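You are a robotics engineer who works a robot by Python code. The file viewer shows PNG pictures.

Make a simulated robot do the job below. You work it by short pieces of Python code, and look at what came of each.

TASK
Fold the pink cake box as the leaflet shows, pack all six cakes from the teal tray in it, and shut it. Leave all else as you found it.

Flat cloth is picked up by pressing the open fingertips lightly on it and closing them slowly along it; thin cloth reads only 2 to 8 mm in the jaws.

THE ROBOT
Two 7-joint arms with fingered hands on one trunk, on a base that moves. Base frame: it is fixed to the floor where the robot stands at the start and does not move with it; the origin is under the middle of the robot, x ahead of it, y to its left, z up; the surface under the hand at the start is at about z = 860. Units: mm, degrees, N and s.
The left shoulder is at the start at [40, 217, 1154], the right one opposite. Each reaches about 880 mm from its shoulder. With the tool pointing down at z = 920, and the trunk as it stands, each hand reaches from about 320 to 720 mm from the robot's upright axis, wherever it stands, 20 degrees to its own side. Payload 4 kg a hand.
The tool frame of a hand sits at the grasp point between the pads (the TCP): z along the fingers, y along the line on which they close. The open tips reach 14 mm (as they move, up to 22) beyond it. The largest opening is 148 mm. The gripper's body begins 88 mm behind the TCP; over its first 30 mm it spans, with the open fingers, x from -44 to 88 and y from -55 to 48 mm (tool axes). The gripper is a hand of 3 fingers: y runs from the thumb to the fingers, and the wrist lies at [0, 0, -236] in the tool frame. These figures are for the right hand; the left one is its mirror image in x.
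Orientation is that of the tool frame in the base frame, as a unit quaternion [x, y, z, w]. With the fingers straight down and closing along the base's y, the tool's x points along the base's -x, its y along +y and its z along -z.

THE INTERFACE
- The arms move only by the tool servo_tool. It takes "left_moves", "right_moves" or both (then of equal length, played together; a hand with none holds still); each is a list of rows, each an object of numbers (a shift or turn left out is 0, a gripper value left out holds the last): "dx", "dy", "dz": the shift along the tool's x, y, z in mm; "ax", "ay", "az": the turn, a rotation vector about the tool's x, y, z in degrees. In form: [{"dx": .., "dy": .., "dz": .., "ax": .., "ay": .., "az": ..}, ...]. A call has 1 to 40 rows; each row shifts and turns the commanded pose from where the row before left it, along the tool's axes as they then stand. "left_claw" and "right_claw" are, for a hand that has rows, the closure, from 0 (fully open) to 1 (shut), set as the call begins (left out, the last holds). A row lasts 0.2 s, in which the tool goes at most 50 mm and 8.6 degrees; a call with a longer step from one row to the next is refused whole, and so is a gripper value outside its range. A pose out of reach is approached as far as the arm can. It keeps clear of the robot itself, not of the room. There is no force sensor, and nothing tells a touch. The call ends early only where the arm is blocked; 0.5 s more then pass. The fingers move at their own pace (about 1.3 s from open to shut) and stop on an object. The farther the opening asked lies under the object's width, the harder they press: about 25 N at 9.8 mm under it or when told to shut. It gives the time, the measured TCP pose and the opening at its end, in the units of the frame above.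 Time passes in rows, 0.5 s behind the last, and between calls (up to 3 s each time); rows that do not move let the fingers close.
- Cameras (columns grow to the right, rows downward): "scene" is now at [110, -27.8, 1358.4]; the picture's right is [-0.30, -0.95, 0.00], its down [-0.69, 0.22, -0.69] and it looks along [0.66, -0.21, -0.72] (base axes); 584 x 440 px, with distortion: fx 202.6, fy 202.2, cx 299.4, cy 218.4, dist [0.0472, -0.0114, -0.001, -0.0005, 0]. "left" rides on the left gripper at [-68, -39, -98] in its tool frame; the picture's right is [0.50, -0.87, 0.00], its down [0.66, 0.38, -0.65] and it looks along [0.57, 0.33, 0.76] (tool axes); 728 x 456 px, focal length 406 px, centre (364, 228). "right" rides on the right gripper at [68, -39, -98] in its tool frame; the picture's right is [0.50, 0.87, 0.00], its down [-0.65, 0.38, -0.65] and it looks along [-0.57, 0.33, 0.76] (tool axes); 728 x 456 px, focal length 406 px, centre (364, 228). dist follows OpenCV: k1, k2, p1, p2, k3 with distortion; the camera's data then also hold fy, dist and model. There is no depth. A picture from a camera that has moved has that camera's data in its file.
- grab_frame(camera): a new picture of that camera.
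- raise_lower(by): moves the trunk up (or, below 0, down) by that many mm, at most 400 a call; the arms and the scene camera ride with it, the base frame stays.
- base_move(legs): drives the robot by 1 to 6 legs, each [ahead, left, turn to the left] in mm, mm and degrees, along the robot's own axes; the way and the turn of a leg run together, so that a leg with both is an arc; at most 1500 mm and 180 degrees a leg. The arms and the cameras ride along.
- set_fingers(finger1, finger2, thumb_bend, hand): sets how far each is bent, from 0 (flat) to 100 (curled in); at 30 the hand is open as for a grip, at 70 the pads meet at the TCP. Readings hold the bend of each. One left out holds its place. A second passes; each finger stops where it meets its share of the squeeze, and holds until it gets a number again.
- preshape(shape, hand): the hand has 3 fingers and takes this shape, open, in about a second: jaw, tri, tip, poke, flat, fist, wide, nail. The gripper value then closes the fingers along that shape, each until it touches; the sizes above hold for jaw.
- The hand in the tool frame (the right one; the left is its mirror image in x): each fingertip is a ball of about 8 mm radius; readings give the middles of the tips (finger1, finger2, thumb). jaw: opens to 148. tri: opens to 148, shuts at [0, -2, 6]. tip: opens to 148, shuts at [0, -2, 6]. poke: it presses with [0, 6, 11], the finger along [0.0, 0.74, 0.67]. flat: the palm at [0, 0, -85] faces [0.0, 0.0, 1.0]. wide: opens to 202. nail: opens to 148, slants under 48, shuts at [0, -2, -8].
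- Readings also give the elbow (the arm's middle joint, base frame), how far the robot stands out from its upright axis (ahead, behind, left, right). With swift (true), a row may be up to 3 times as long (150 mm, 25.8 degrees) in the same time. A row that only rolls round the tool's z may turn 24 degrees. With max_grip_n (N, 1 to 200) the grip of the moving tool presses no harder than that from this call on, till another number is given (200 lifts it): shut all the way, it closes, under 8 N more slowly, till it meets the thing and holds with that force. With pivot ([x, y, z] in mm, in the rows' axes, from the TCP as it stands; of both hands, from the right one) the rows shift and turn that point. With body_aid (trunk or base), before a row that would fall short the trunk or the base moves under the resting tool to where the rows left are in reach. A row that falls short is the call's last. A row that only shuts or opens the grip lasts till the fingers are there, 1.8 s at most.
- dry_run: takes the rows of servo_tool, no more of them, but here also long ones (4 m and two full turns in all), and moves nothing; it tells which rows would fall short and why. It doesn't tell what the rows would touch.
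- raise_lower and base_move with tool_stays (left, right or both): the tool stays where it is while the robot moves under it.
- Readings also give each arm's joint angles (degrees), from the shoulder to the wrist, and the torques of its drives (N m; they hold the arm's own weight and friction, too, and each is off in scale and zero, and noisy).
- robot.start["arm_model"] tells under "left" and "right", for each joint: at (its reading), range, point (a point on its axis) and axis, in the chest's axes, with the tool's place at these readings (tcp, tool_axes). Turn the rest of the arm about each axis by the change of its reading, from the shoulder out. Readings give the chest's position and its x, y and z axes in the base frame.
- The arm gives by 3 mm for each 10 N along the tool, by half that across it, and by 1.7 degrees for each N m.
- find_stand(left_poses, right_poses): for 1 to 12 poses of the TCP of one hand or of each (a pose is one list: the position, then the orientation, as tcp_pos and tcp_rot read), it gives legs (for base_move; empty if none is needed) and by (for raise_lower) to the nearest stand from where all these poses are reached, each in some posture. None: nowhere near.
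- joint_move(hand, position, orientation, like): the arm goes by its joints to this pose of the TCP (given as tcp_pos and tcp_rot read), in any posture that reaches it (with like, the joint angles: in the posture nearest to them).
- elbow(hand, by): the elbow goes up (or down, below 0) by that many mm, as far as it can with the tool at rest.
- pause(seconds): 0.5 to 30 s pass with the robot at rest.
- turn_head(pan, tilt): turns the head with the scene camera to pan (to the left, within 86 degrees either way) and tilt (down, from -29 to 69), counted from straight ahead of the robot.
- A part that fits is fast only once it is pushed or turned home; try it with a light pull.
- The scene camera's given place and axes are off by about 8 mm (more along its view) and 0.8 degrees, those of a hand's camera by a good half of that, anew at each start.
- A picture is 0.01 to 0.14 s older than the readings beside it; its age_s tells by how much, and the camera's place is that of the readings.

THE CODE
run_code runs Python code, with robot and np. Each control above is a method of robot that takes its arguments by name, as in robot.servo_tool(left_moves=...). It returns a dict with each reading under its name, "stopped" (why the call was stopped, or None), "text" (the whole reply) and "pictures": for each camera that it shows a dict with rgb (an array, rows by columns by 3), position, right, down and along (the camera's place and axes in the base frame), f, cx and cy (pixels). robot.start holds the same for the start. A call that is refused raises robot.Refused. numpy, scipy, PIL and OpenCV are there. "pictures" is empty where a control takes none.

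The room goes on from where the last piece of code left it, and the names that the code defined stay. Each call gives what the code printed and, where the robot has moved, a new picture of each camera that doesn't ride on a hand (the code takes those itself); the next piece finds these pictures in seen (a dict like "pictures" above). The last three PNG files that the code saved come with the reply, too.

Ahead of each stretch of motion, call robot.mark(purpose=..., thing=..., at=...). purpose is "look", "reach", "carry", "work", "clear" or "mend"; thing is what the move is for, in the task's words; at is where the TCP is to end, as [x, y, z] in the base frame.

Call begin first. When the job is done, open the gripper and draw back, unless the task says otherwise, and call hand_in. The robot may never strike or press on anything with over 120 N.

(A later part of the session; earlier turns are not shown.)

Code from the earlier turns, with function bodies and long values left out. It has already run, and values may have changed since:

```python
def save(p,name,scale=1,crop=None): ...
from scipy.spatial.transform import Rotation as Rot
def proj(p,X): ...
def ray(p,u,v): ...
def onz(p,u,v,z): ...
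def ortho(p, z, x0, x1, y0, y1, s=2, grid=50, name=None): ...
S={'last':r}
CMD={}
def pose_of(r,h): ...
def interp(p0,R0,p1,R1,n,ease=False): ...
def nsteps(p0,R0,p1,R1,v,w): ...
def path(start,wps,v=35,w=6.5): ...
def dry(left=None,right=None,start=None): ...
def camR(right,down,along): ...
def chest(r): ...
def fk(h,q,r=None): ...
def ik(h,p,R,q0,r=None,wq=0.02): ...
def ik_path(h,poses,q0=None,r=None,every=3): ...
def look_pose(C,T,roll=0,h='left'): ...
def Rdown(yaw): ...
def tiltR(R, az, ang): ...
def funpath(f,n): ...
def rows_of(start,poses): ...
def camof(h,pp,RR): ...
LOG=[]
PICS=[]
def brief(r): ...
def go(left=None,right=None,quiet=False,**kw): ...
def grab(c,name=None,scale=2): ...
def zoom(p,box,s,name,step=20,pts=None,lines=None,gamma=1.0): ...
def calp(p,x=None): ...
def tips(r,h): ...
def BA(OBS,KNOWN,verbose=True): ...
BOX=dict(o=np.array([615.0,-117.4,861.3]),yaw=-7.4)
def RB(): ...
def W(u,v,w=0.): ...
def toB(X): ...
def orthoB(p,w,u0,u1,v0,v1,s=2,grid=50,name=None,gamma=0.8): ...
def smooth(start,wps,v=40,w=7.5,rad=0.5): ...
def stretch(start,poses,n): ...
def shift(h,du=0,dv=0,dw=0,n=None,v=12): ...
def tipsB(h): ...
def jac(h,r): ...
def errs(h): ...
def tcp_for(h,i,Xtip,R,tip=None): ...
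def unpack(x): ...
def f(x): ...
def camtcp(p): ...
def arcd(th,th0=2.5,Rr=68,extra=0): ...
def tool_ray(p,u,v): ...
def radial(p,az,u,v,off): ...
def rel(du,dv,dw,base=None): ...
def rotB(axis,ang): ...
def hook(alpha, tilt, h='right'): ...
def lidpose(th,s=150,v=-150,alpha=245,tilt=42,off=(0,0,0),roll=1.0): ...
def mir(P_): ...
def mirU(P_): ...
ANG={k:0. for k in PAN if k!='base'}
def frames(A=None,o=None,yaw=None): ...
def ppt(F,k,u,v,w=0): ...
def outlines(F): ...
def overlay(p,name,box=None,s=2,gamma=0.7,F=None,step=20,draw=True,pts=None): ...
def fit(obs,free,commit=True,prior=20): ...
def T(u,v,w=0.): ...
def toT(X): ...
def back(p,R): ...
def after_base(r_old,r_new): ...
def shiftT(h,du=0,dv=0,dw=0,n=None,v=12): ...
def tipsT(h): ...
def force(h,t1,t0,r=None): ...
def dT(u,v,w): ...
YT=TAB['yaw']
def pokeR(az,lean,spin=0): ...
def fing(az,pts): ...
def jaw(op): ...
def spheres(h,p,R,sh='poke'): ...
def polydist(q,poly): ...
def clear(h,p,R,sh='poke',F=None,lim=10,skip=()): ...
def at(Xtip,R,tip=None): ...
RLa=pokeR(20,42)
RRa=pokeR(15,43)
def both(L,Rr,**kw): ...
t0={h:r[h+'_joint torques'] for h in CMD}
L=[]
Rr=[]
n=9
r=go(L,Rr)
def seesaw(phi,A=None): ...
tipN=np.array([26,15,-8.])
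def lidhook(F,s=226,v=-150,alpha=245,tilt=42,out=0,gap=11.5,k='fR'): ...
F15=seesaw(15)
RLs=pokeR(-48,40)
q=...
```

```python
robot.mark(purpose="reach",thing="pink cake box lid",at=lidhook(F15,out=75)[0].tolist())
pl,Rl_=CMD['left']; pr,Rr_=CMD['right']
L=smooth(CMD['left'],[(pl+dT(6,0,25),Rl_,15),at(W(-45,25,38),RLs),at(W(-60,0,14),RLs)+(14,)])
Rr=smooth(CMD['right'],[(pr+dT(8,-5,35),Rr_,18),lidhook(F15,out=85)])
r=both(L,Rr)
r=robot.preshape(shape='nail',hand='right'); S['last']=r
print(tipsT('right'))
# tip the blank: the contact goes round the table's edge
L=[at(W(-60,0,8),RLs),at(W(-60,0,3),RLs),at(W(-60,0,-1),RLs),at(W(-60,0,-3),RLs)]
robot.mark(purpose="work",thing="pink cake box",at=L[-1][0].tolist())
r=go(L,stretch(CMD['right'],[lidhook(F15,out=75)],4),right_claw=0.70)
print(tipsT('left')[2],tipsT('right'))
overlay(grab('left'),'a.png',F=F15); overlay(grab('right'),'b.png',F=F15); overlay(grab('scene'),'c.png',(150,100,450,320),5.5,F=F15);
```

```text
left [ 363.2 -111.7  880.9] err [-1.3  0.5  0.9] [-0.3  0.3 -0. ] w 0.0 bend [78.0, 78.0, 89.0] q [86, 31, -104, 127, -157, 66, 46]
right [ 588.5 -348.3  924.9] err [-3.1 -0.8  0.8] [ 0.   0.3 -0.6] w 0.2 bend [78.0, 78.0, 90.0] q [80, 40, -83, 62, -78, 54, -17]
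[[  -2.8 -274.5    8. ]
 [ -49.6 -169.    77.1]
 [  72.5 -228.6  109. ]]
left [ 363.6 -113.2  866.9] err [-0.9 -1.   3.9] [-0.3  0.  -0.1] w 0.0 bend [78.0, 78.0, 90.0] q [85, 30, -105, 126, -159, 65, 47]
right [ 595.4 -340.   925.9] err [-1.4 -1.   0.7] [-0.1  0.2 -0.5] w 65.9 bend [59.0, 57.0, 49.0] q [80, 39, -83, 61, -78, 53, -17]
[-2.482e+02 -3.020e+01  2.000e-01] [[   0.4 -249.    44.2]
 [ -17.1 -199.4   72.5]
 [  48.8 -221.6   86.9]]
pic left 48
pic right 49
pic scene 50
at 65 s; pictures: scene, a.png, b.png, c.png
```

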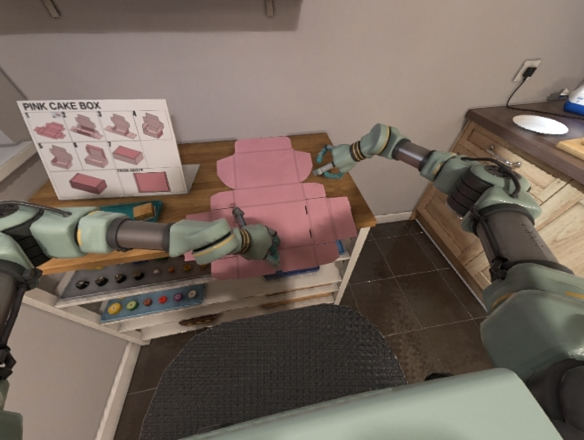

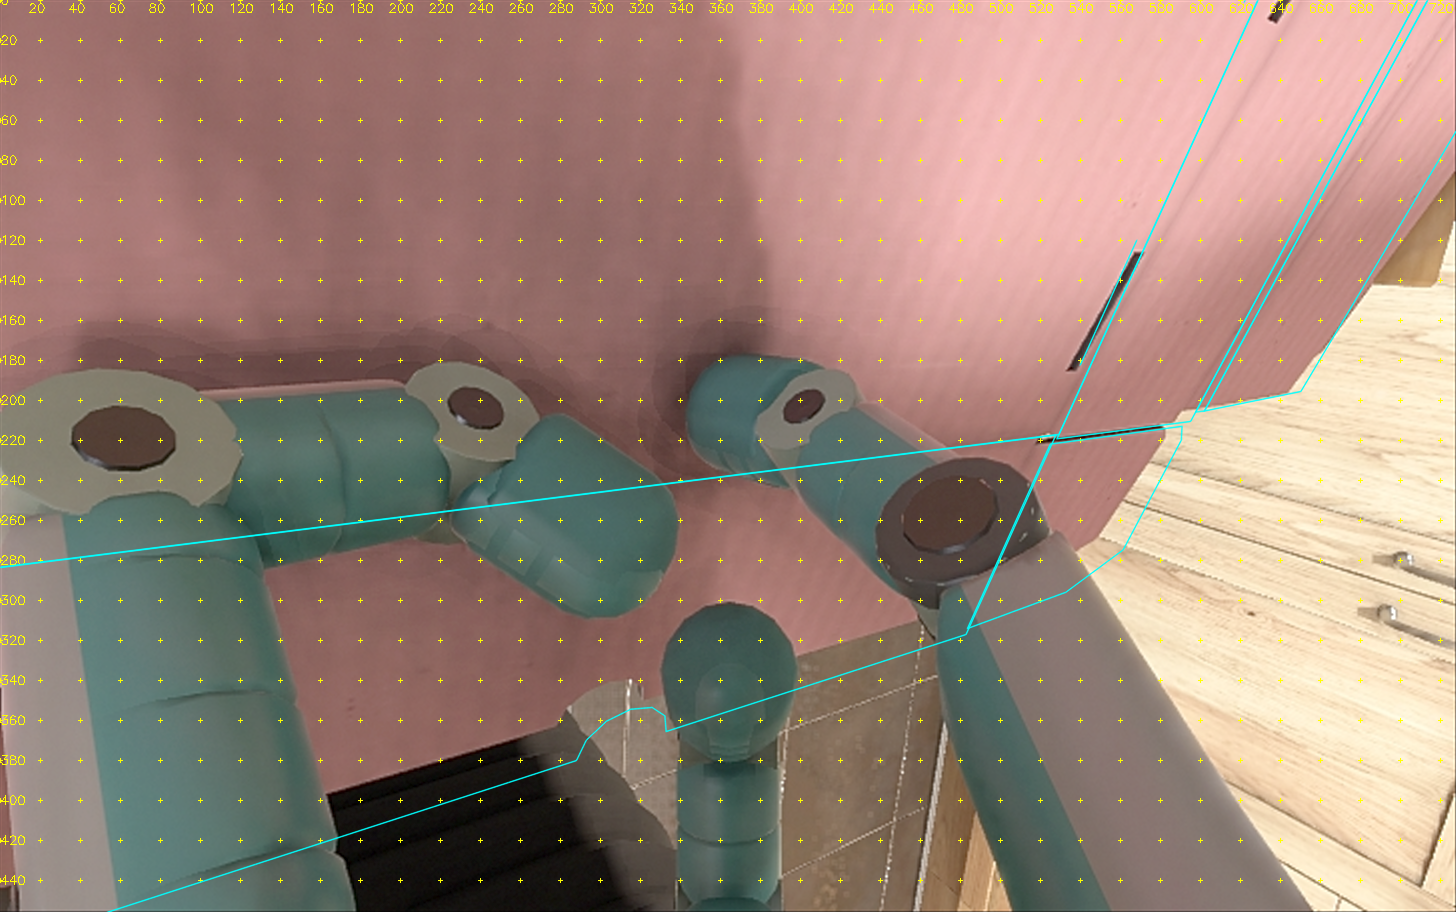

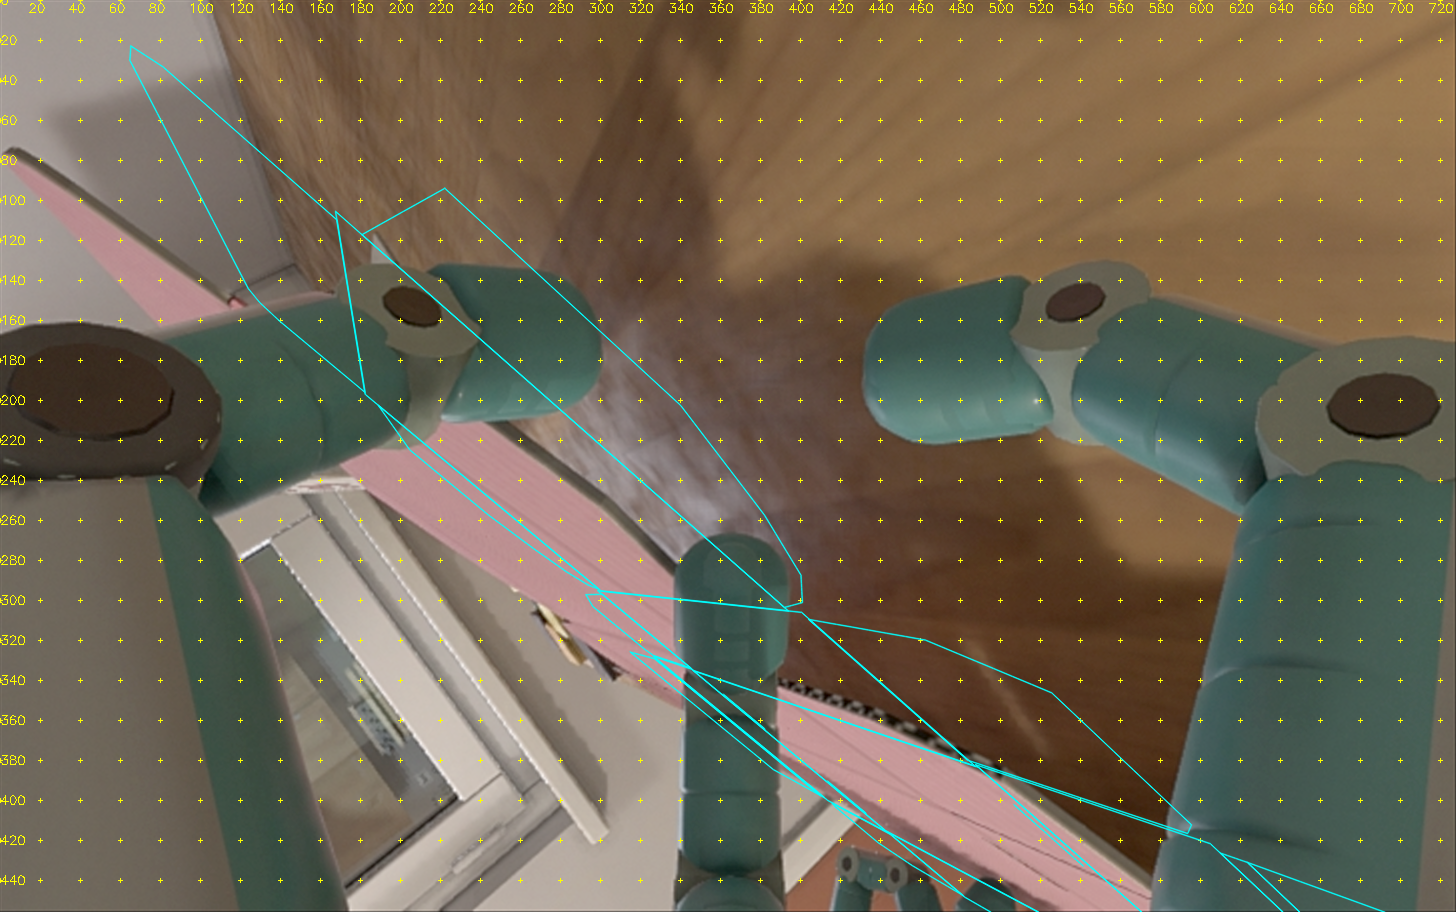

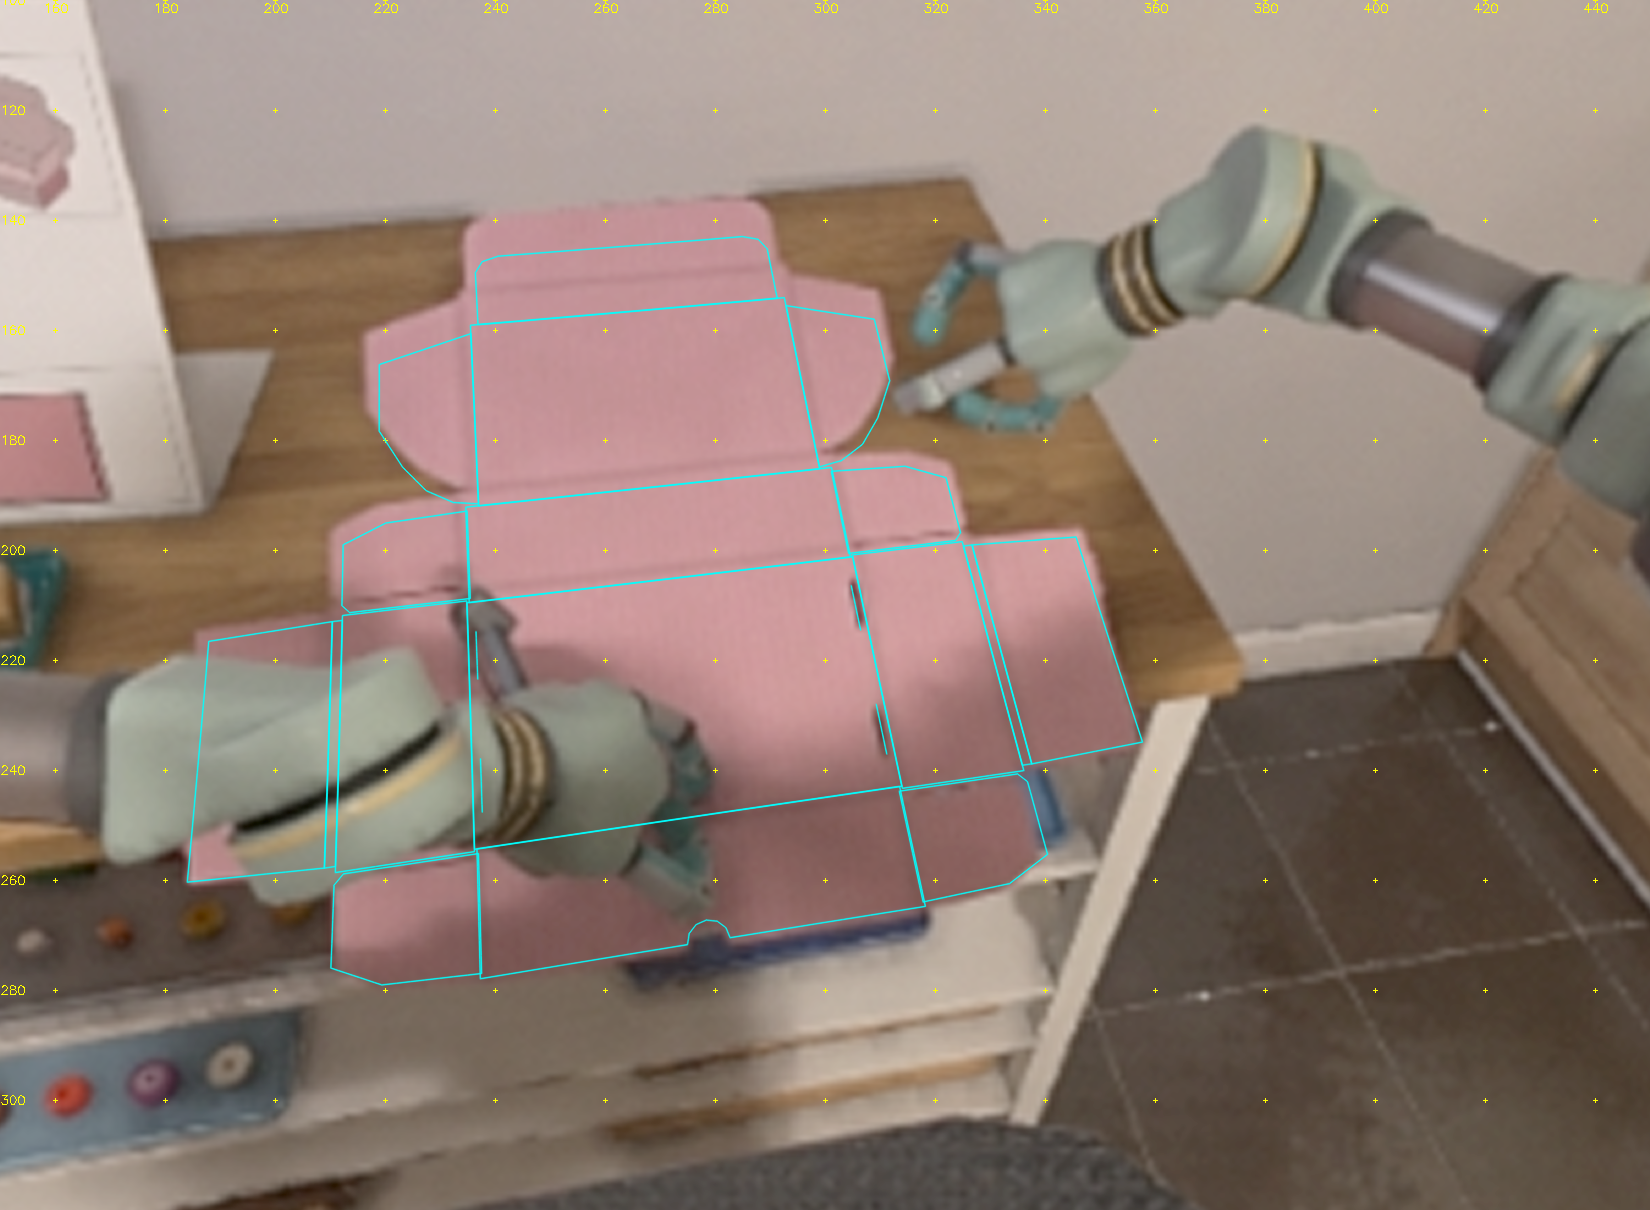

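```python
ANG['pitch']=20; piv=T(-217,-29,-1.7); BOX0=dict(o=BOX['o'].copy(),yaw=BOX['yaw']); BOX['o']=piv+rotB([0,1,0],-20).apply(BOX['o']-piv)
p=grab('right')
fit({48:dict(FR=(518,220.5),sRFf=(535.5,184.5),sRFb=(569,126),nL=(281,355),RIf=(644,196)),
     49:{('tuck',350,-97):(5,75.5),'lidFR':(116,149.5)},
     50:dict(Lfa=(216.3,160.5),Rfa=(309.7,152.7),lidFL=(234.3,153.3),LBEa=(210,196.5),RBEa=(323,184),RIb=(347,196.3),LIb=(185.7,215),lidR=(299,182.3),sRFf=(311,237),sRBb=(305,205.3),LIf=(184,260.5))},['x','y','z','yaw','pitch','roll','B','lid'])
print(toT(BOX['o'])); print(S['last']['right_fingertips'])
overlay(p,'b.png'); overlay(PICS[50],'c.png',(150,100,450,320),5.5);
```

```text
pic right 51
res [0.3, -0.9, 0.0, -0.4, 0.6, -0.4, -1.7, 1.5, -0.2, -0.4, -0.6, -0.6, 2.8, 3.3, 0.1, 0.5, 0.2, 0.2, -0.3, 0.2, 0.3, -0.2, 0.0, 0.1, -0.1, -0.4, 0.1, -0.1, 0.6, -0.3, 0.3, 0.7, 0.2, -0.3, 0.6, 0.5]
[ 421.3 -122.4  874. ] -7.34 {'F': 0.3, 'B': np.float64(-2.5), 'lid': np.float64(-1.0), 'pitch': np.float64(22.4), 'roll': np.float64(0.1)}
[-192.29228193  -29.28172994   12.20302114]
[[28.5, 16.6, -6.3], [-31.1, 16.8, -3.0], [0.1, -46.5, 5.2]]
at 65 s; pictures: b.png, c.png
```

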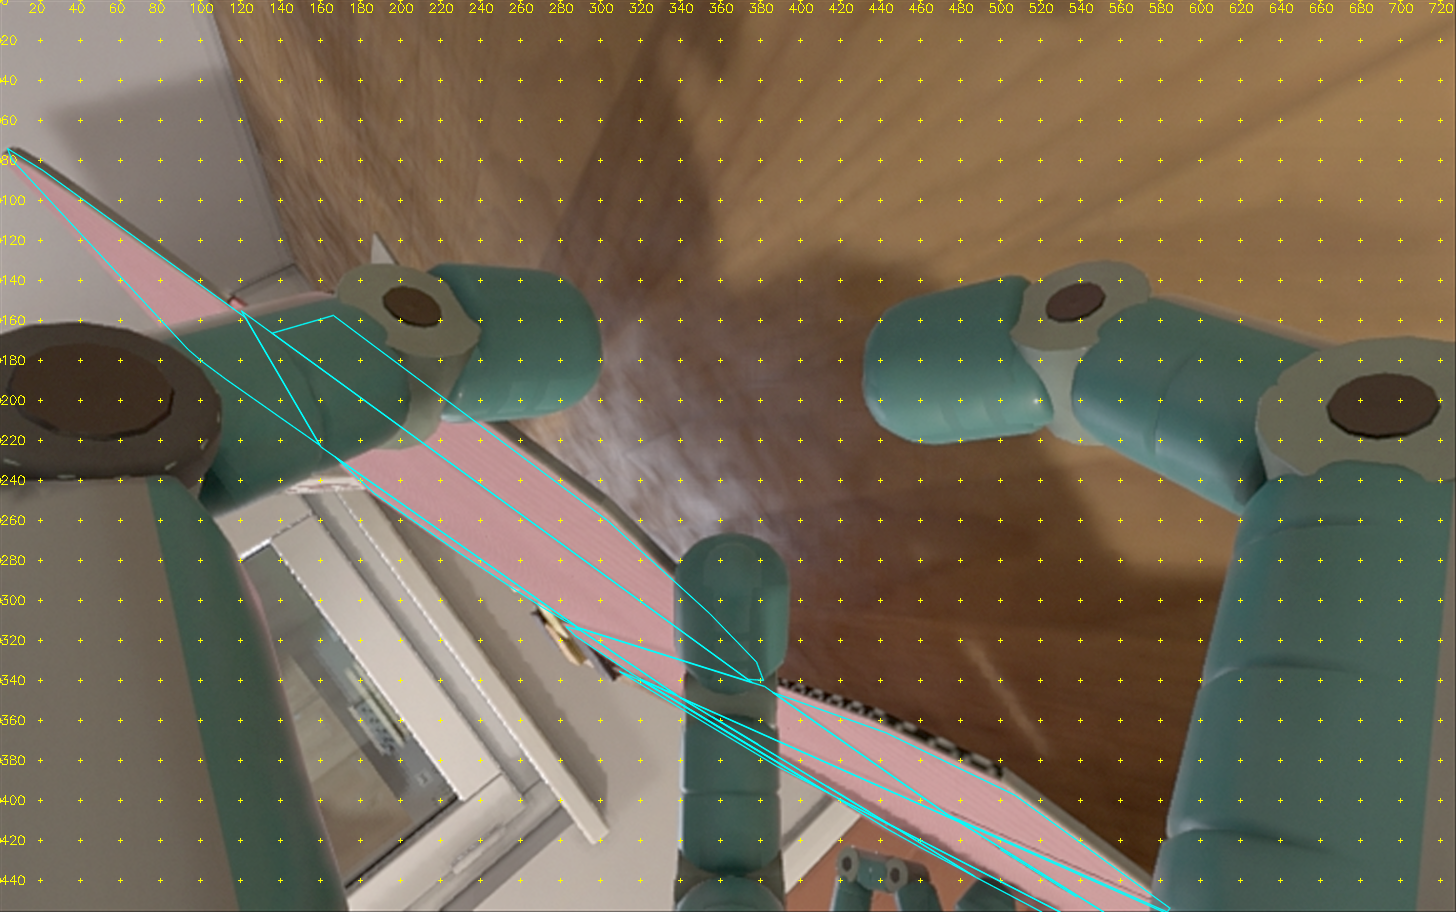

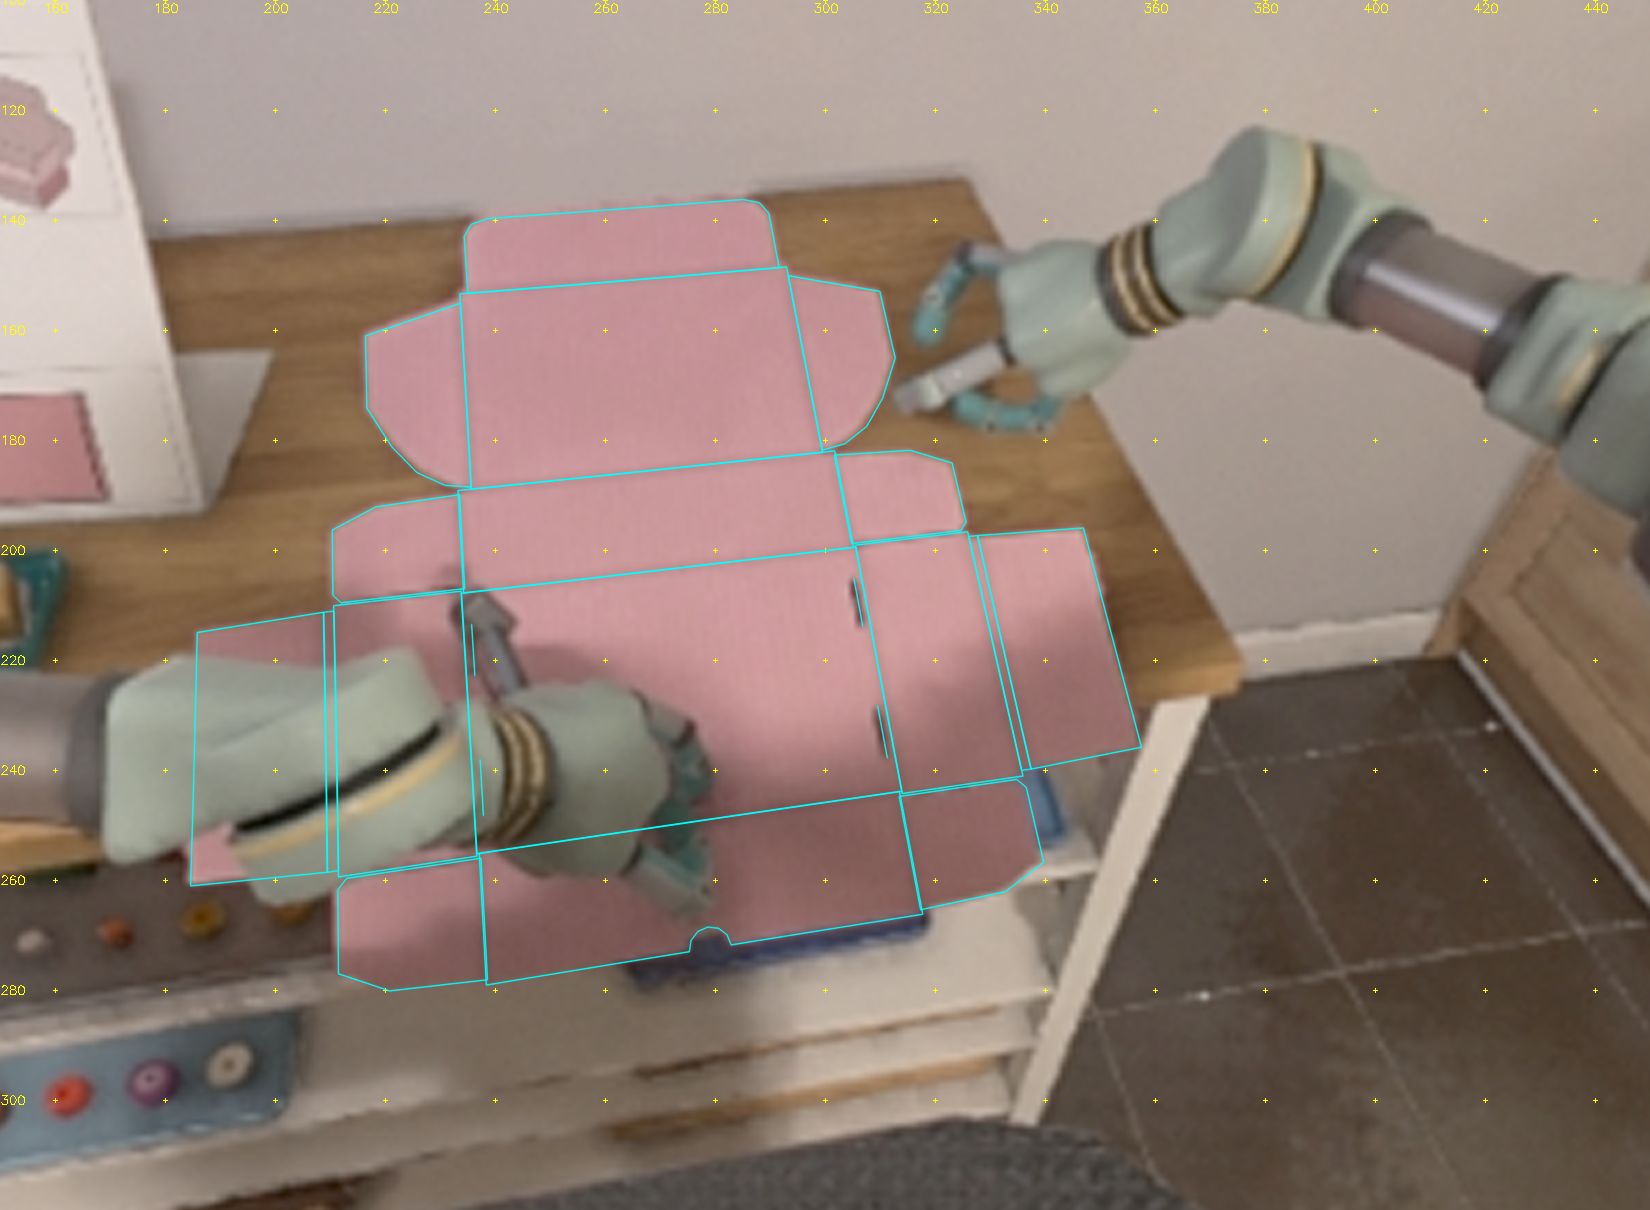

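```python
F=frames(); ERR=np.array([-1.8,-0.5,1.0])
def cm(ps,e): return (ps[0]-e,ps[1])
Rr=smooth(CMD['right'],[cm(lidhook(F,s=222,out=72,gap=15),ERR)+(20,),cm(lidhook(F,s=222,out=-2,gap=15),ERR)+(18,)])
print([clear('right',*a,'nail46',F,lim=4) for a in Rr])
robot.mark(purpose="reach",thing="pink cake box lid",at=Rr[-1][0].tolist())
r=go(right=Rr); print(r['right_fingertips'],((tips(r,'right')-F['fR'][1])@F['fR'][0]).round(1))
overlay(grab('right'),'b.png'); overlay(grab('scene'),'c.png',(150,100,450,320),5.5);
```

```text
[{}, {}, {}, {}, {}, {}, {}]
left [ 363.3 -113.6  866.8] err [-1.2 -1.4  3.8] [-0.3  0.  -0.3] w 0.0 bend [78.0, 78.0, 89.0] q [85, 30, -105, 126, -159, 65, 47]
right [ 624.8 -274.1  953.2] err [-1.  -2.  -0.3] [-0.1  0.4 -0.4] w 46.5 bend [62.0, 62.0, 50.0] q [83, 32, -85, 62, -84, 48, -6]
[[26.5, 14.5, -8.0], [-26.0, 15.2, -8.1], [0.5, -29.8, -8.7]] [[ 223.6 -150.   -16.4]
 [ 213.9 -108.1   13.7]
 [ 260.8 -131.1   13.7]]
pic right 52
pic scene 53
at 67 s; pictures: scene, b.png, c.png
```

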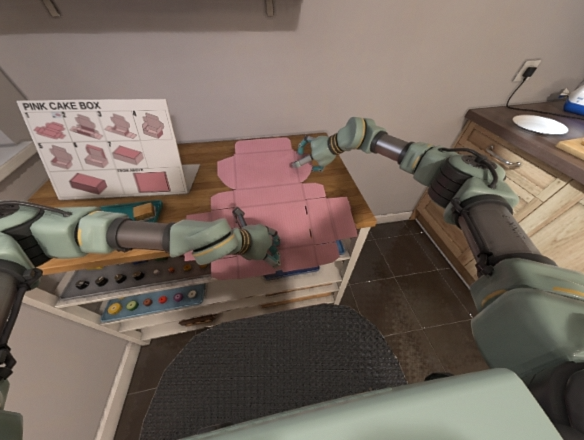

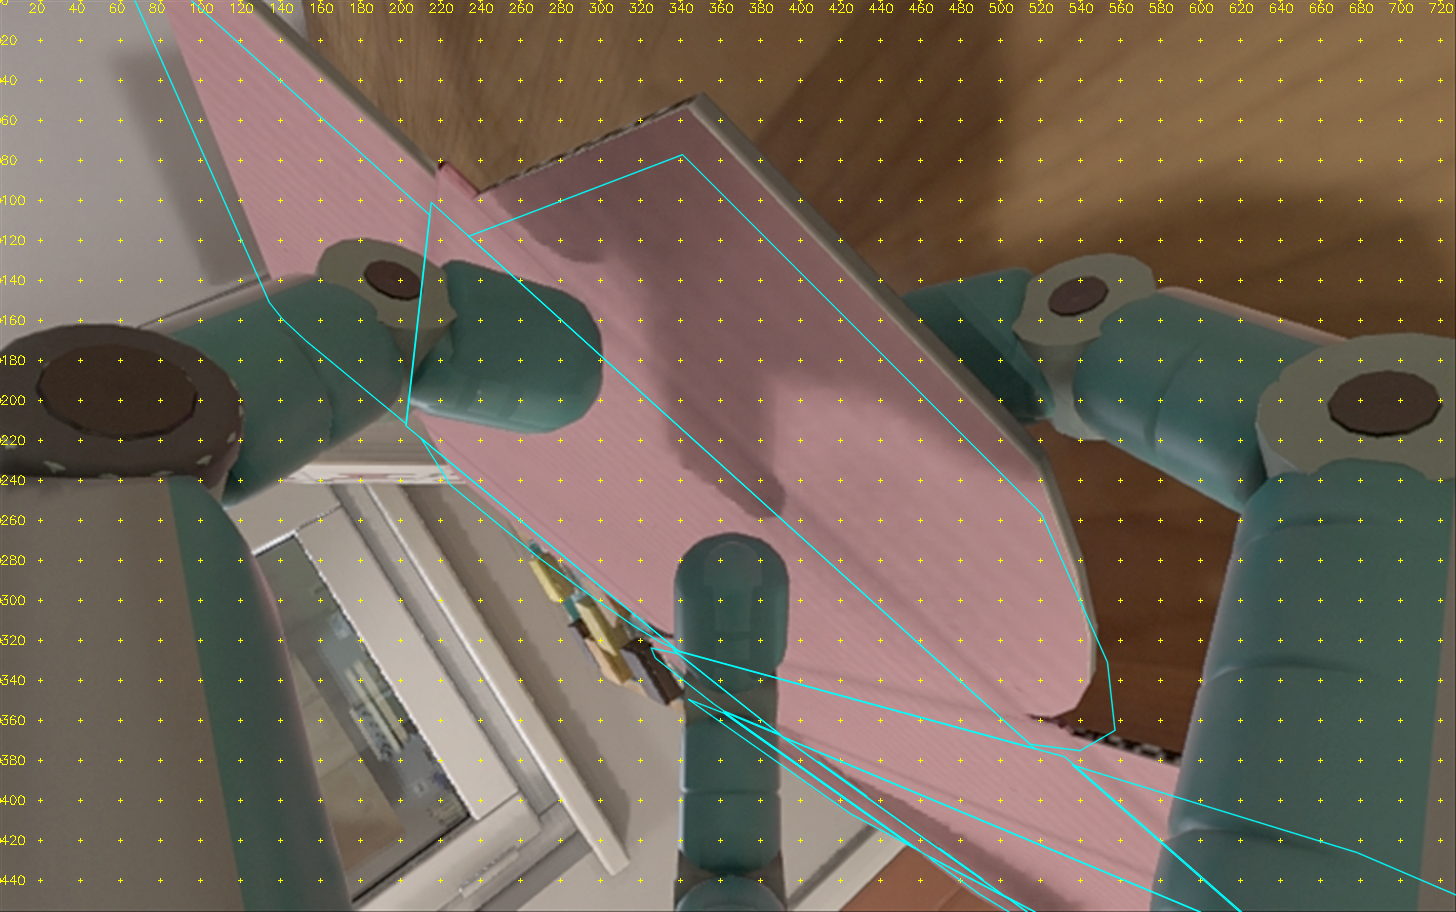

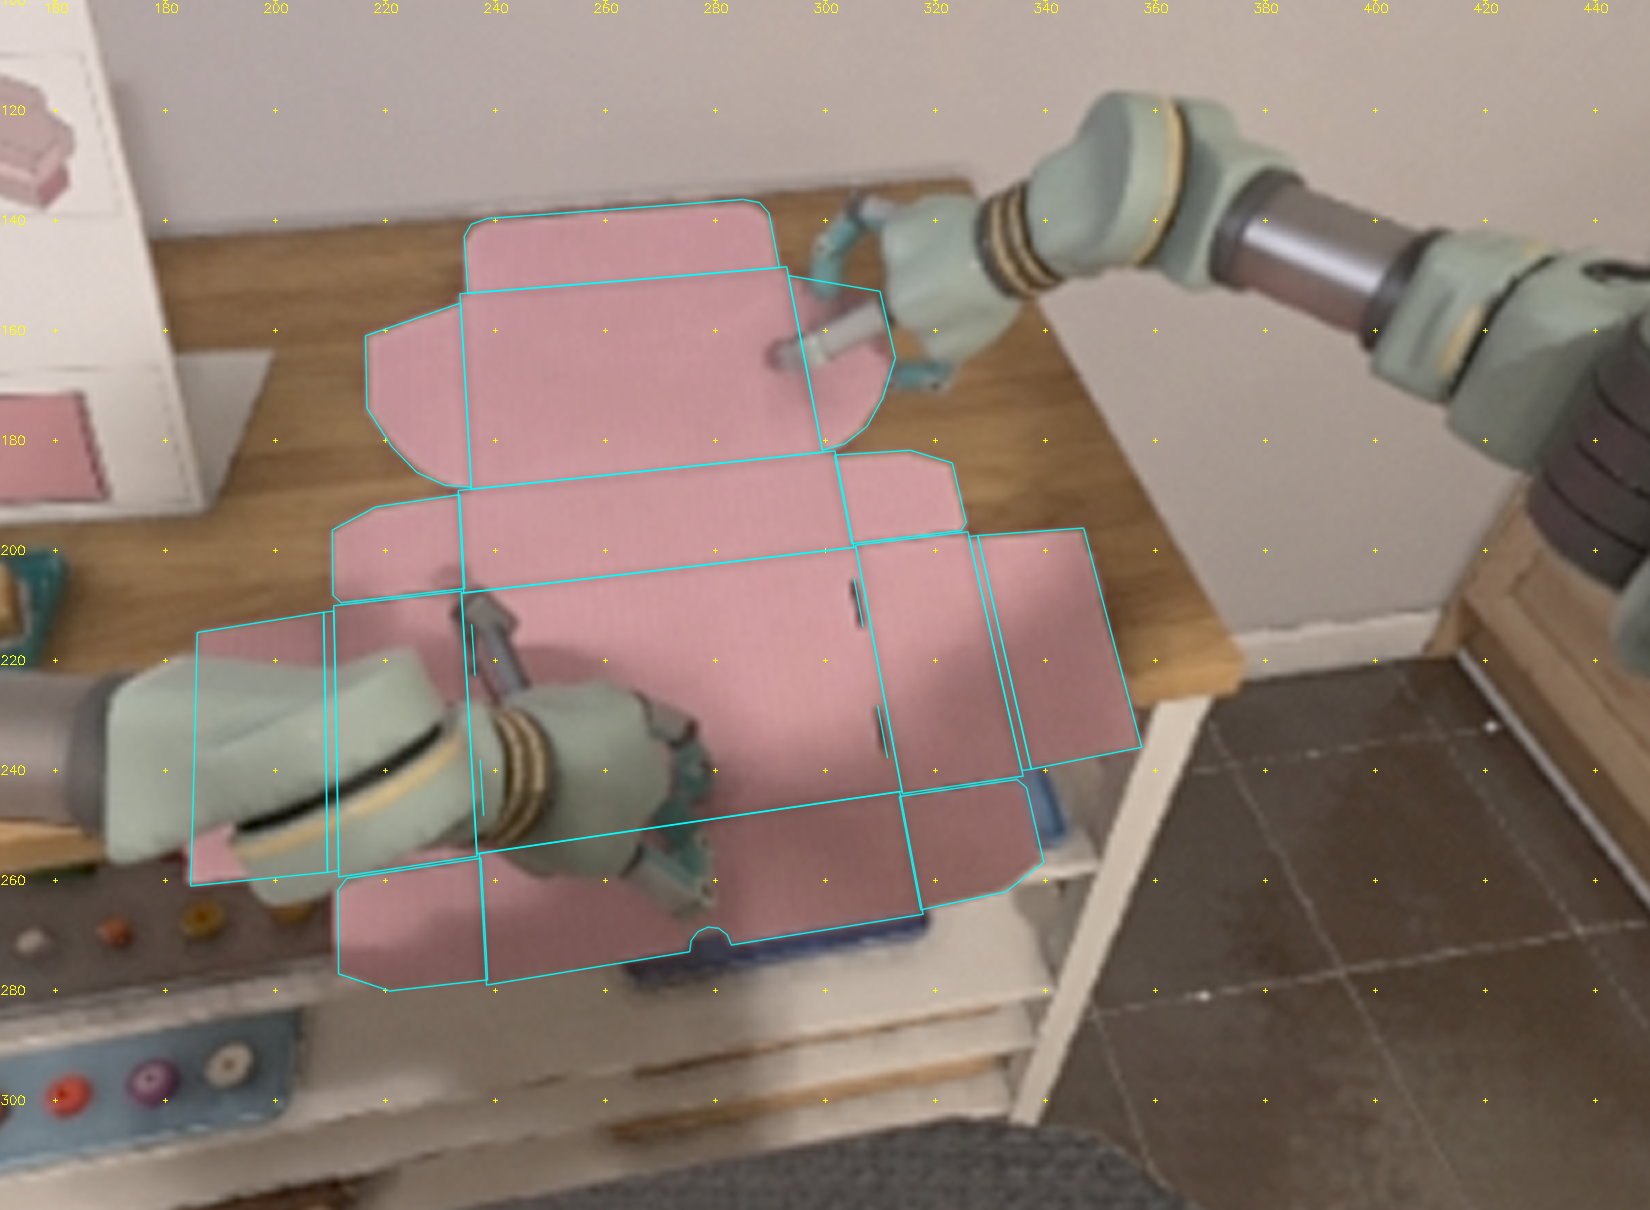

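```python
BOX.update(o=BOX0['o'].copy(),yaw=BOX0['yaw']); ANG.update(pitch=0,roll=0,B=0,lid=0)
def Fw(**k): A=dict(ANG); A.update(k); return frames(A)
vL=toT(BOX['o'])[1]
L=[at(T(u_,vL,w_),pokeR(az,41)) for u_,w_,az in [(-241,-0.5,-47),(-231,2.8,-44),(-219,4.8,-41),(-206,3.5,-37),(-193,2,-33),(-183,1,-30),(-178,0.5,-29),(-178,0.3,-29)]]
goal=cm(lidhook(Fw(B=36),s=226,alpha=249,gap=12),ERR)
Rr=[CMD['right']]*2+interp(*CMD['right'],*goal,6)
print(toT(CMD['right'][0]),toT(goal[0]))
robot.mark(purpose="work",thing="pink cake box back wall",at=goal[0].tolist())
r=go(L,Rr); print(tipsT('left')[2],r['left_joint torques'],r['right_joint torques'])
ANG['B']=36
overlay(grab('left'),'a.png'); overlay(grab('right'),'b.png'); overlay(grab('scene'),'c.png',(150,80,450,300),5.5);
```

```text
[  29.57205494 -151.79886589   91.65299673] [  18.01703812 -152.36933936   94.64368598]
left [ 430.2 -122.6  873.5] err [-2.4 -0.8  7.2] [-0.4 -0.3  0. ] w 0.0 bend [78.0, 78.0, 30.0] q [86, 24, -104, 117, -164, 76, 58]
right [ 612.8 -271.7  959.3] err [-1.5 -0.5  2.9] [ 0.1 -0.2 -0.1] w 46.9 bend [61.0, 62.0, 50.0] q [78, 39, -82, 75, -90, 30, -6]
[-172.8  -34.6    9.7] [9.54, 0.14, 3.56, 0.04, 0.17, 0.1, 0.04] [23.54, 0.86, 8.93, 1.25, 0.44, -1.26, -0.03]
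pic left 54
pic right 55
pic scene 56
at 70 s; pictures: scene, a.png, b.png, c.png
```

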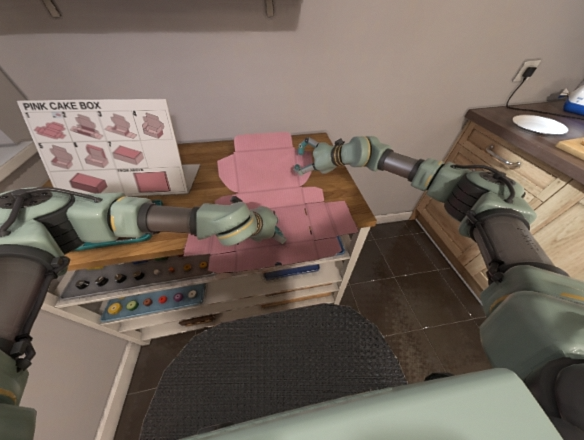

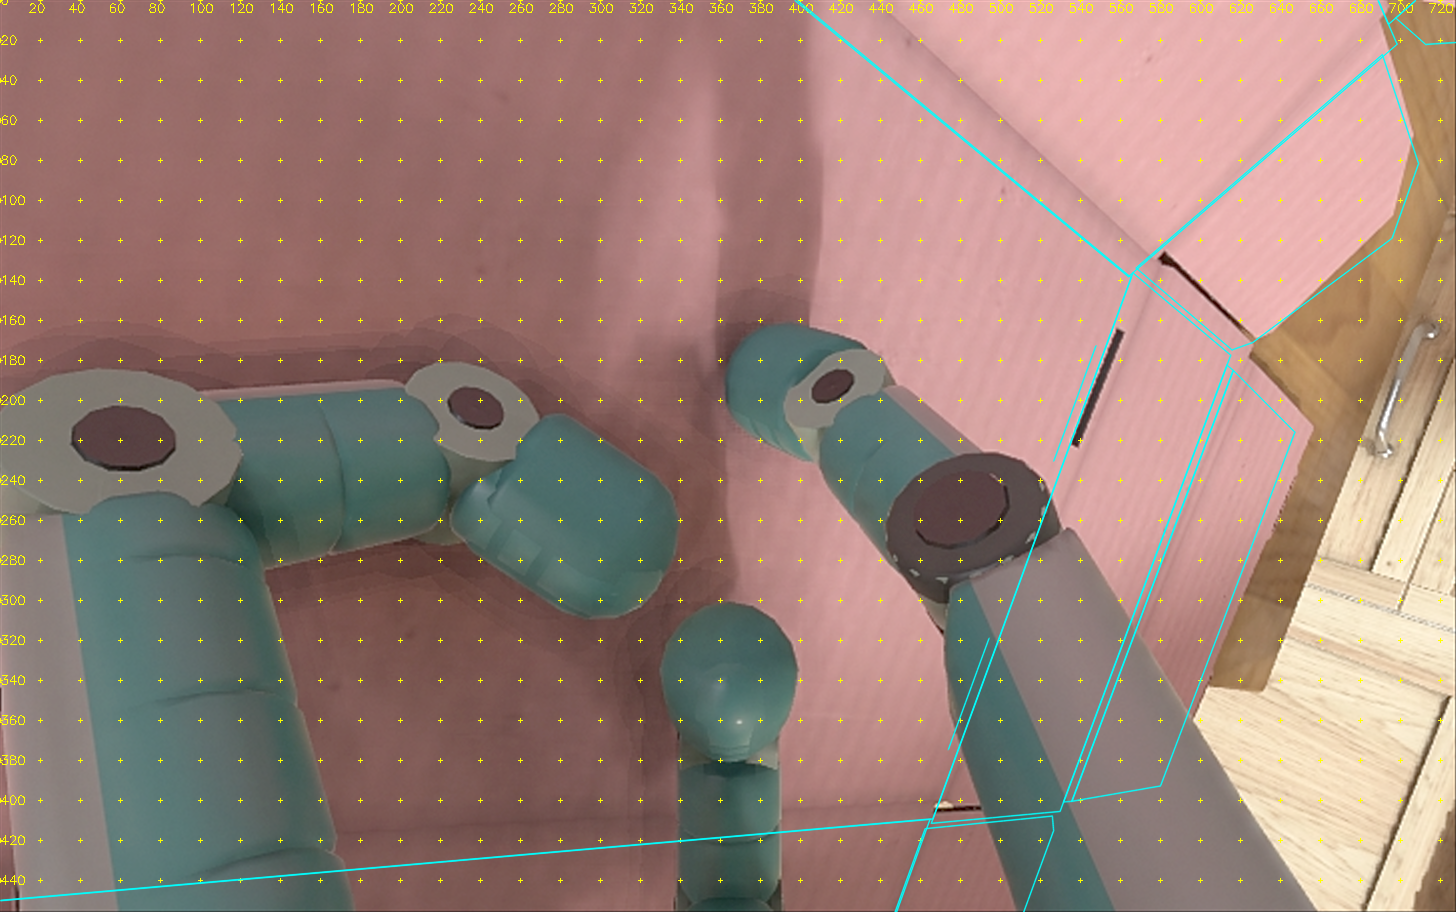

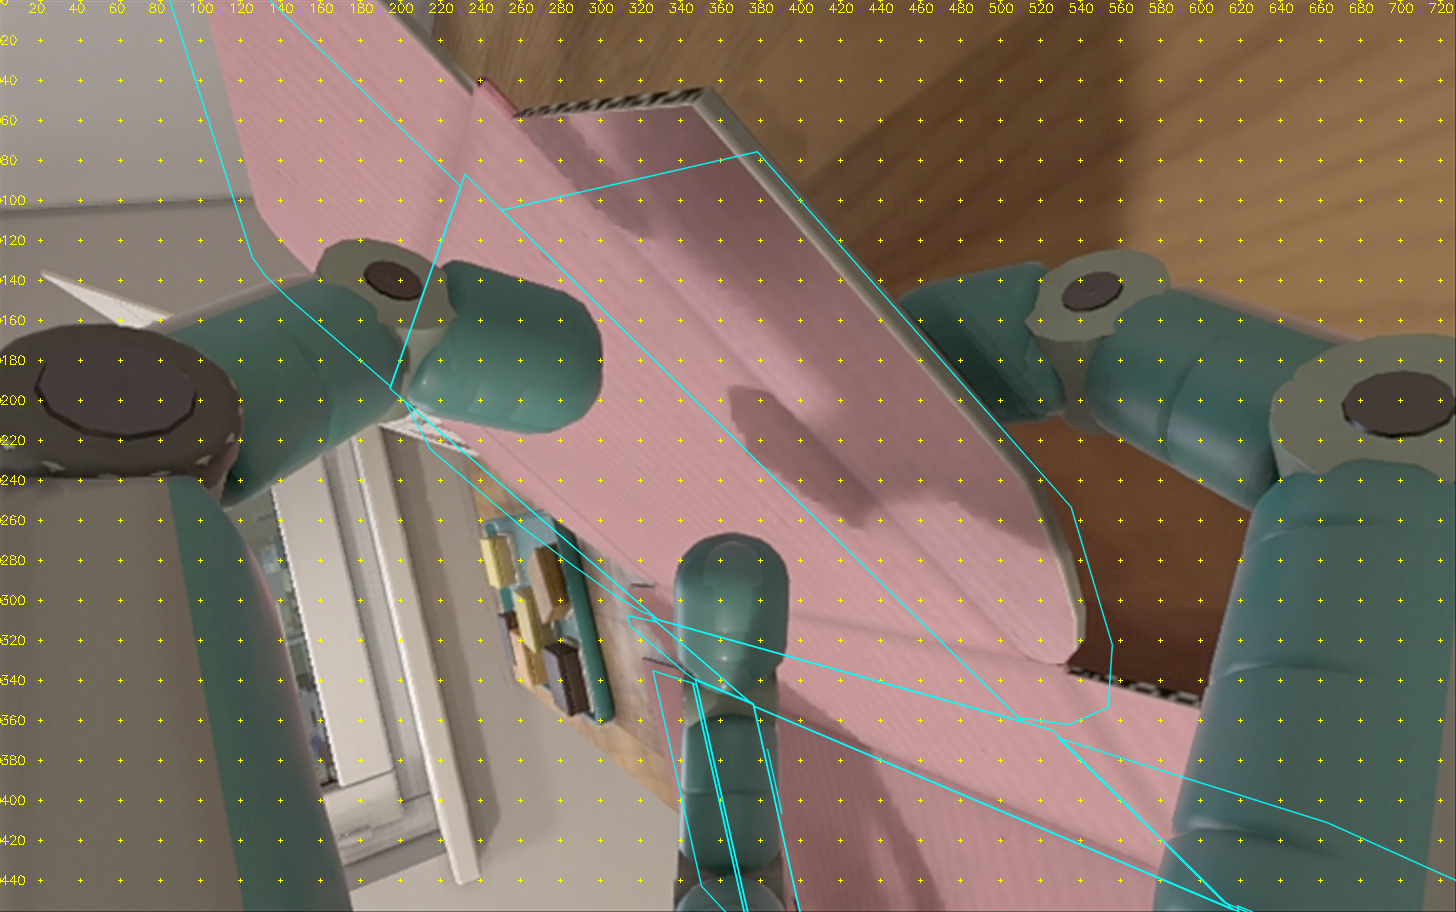

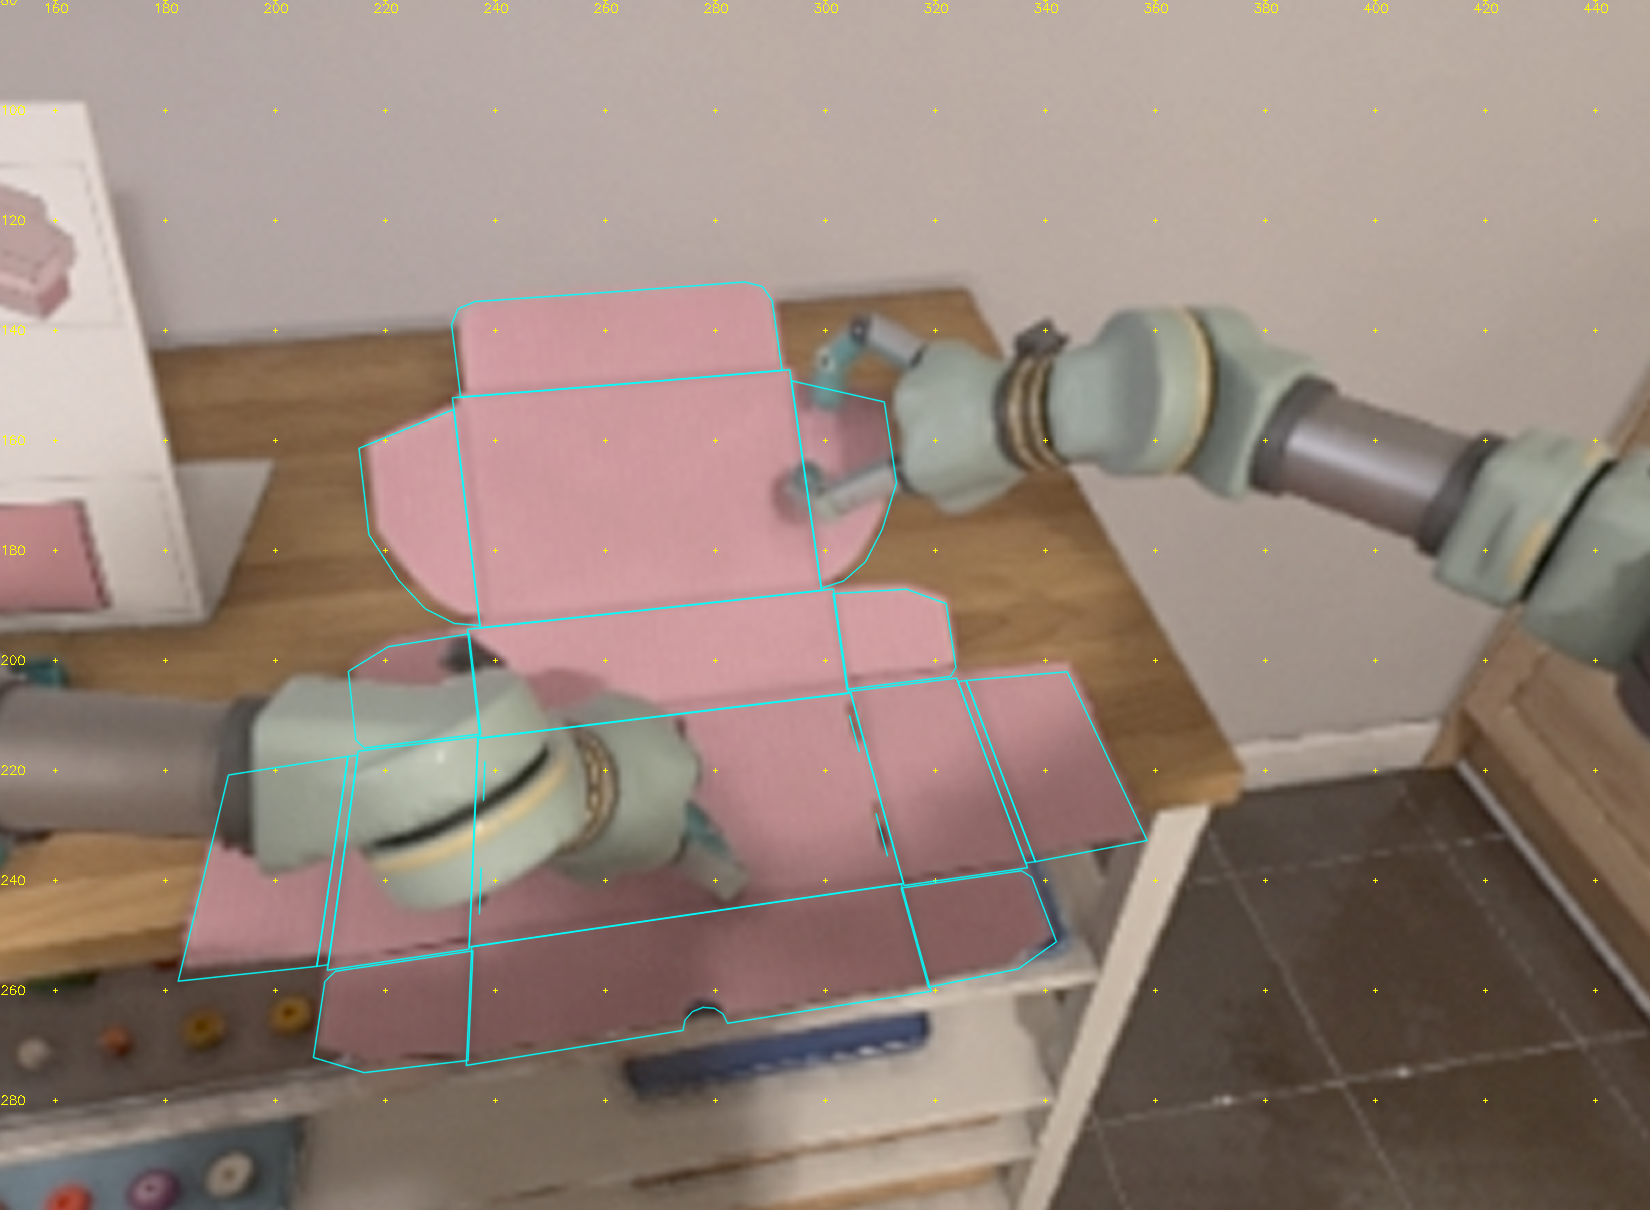

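```python
fit({54:dict(BR=(580,128),sRBb=(560,165),sRBf=(537,223),FR=(467.5,404.5),RIb=(657,213.5),RBEa=(697,107),RBEb=(706,67)),
     55:{'Rfa':(347,52),'lidFR':(241,41),'lidR':(522,329.5),'Rfb':(500,230),('fR',285,-107):(258,59)},
     56:dict(Lfa=(217,161),lidFL=(233.5,151.7),RBEa=(322,189.5),RIb=(344.3,200.3),lidL=(237.5,193),sRFf=(311.3,233),LIf=(183,254.5),nL=(274.5,265))},['x','y','z','yaw','pitch','roll','B','lid','fR','F'])
print(toT(BOX['o'])); print(r['left_fingertips'],r['left_width'])
print([ (l['right_joint torques'],l['right_joint angles']) for l in LOG[-3:]])
overlay(grab('left'),'a.png'); overlay(PICS[55],'b.png');
```

```text
res [0.8, -1.4, 0.8, -0.8, 0.6, -0.7, 0.7, -0.7, 0.5, -0.8, 1.0, -1.4, 1.5, -1.7, 0.5, 0.4, 1.4, 1.9, -2.6, -0.1, 5.1, 5.4, 1.2, 0.4, -0.1, -0.6, 0.6, 0.0, -0.3, -1.3, -0.2, -0.3, 0.5, -0.8, -0.3, 0.7, -0.0, 0.8, -0.7, 0.1]
[ 432.9 -124.4  864.8] -7.74 {'F': np.float64(0.6), 'B': np.float64(24.9), 'lid': np.float64(8.4), 'fR': np.float64(14.0), 'pitch': np.float64(1.8)}
[-180.53234973  -29.78253489    3.03263123]
[[-16.6, 8.7, -31.5], [16.0, 10.1, -31.9], [0.3, -7.9, 9.7]] 0.0
[([23.6, 0.53, 7.32, 0.5, 0.47, -0.4, -0.02], [80.1, 38.7, -83.4, 60.8, -78.5, 53.3, -16.6]), ([24.62, 0.0, 6.85, 0.74, 0.16, -0.81, 0.05], [82.9, 32.3, -84.7, 61.8, -83.5, 47.5, -6.3]), ([23.54, 0.86, 8.93, 1.25, 0.44, -1.26, -0.03], [77.5, 38.6, -82.4, 75.1, -89.6, 29.8, -5.5])]
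pic left 57
at 70 s; pictures: a.png, b.png
```

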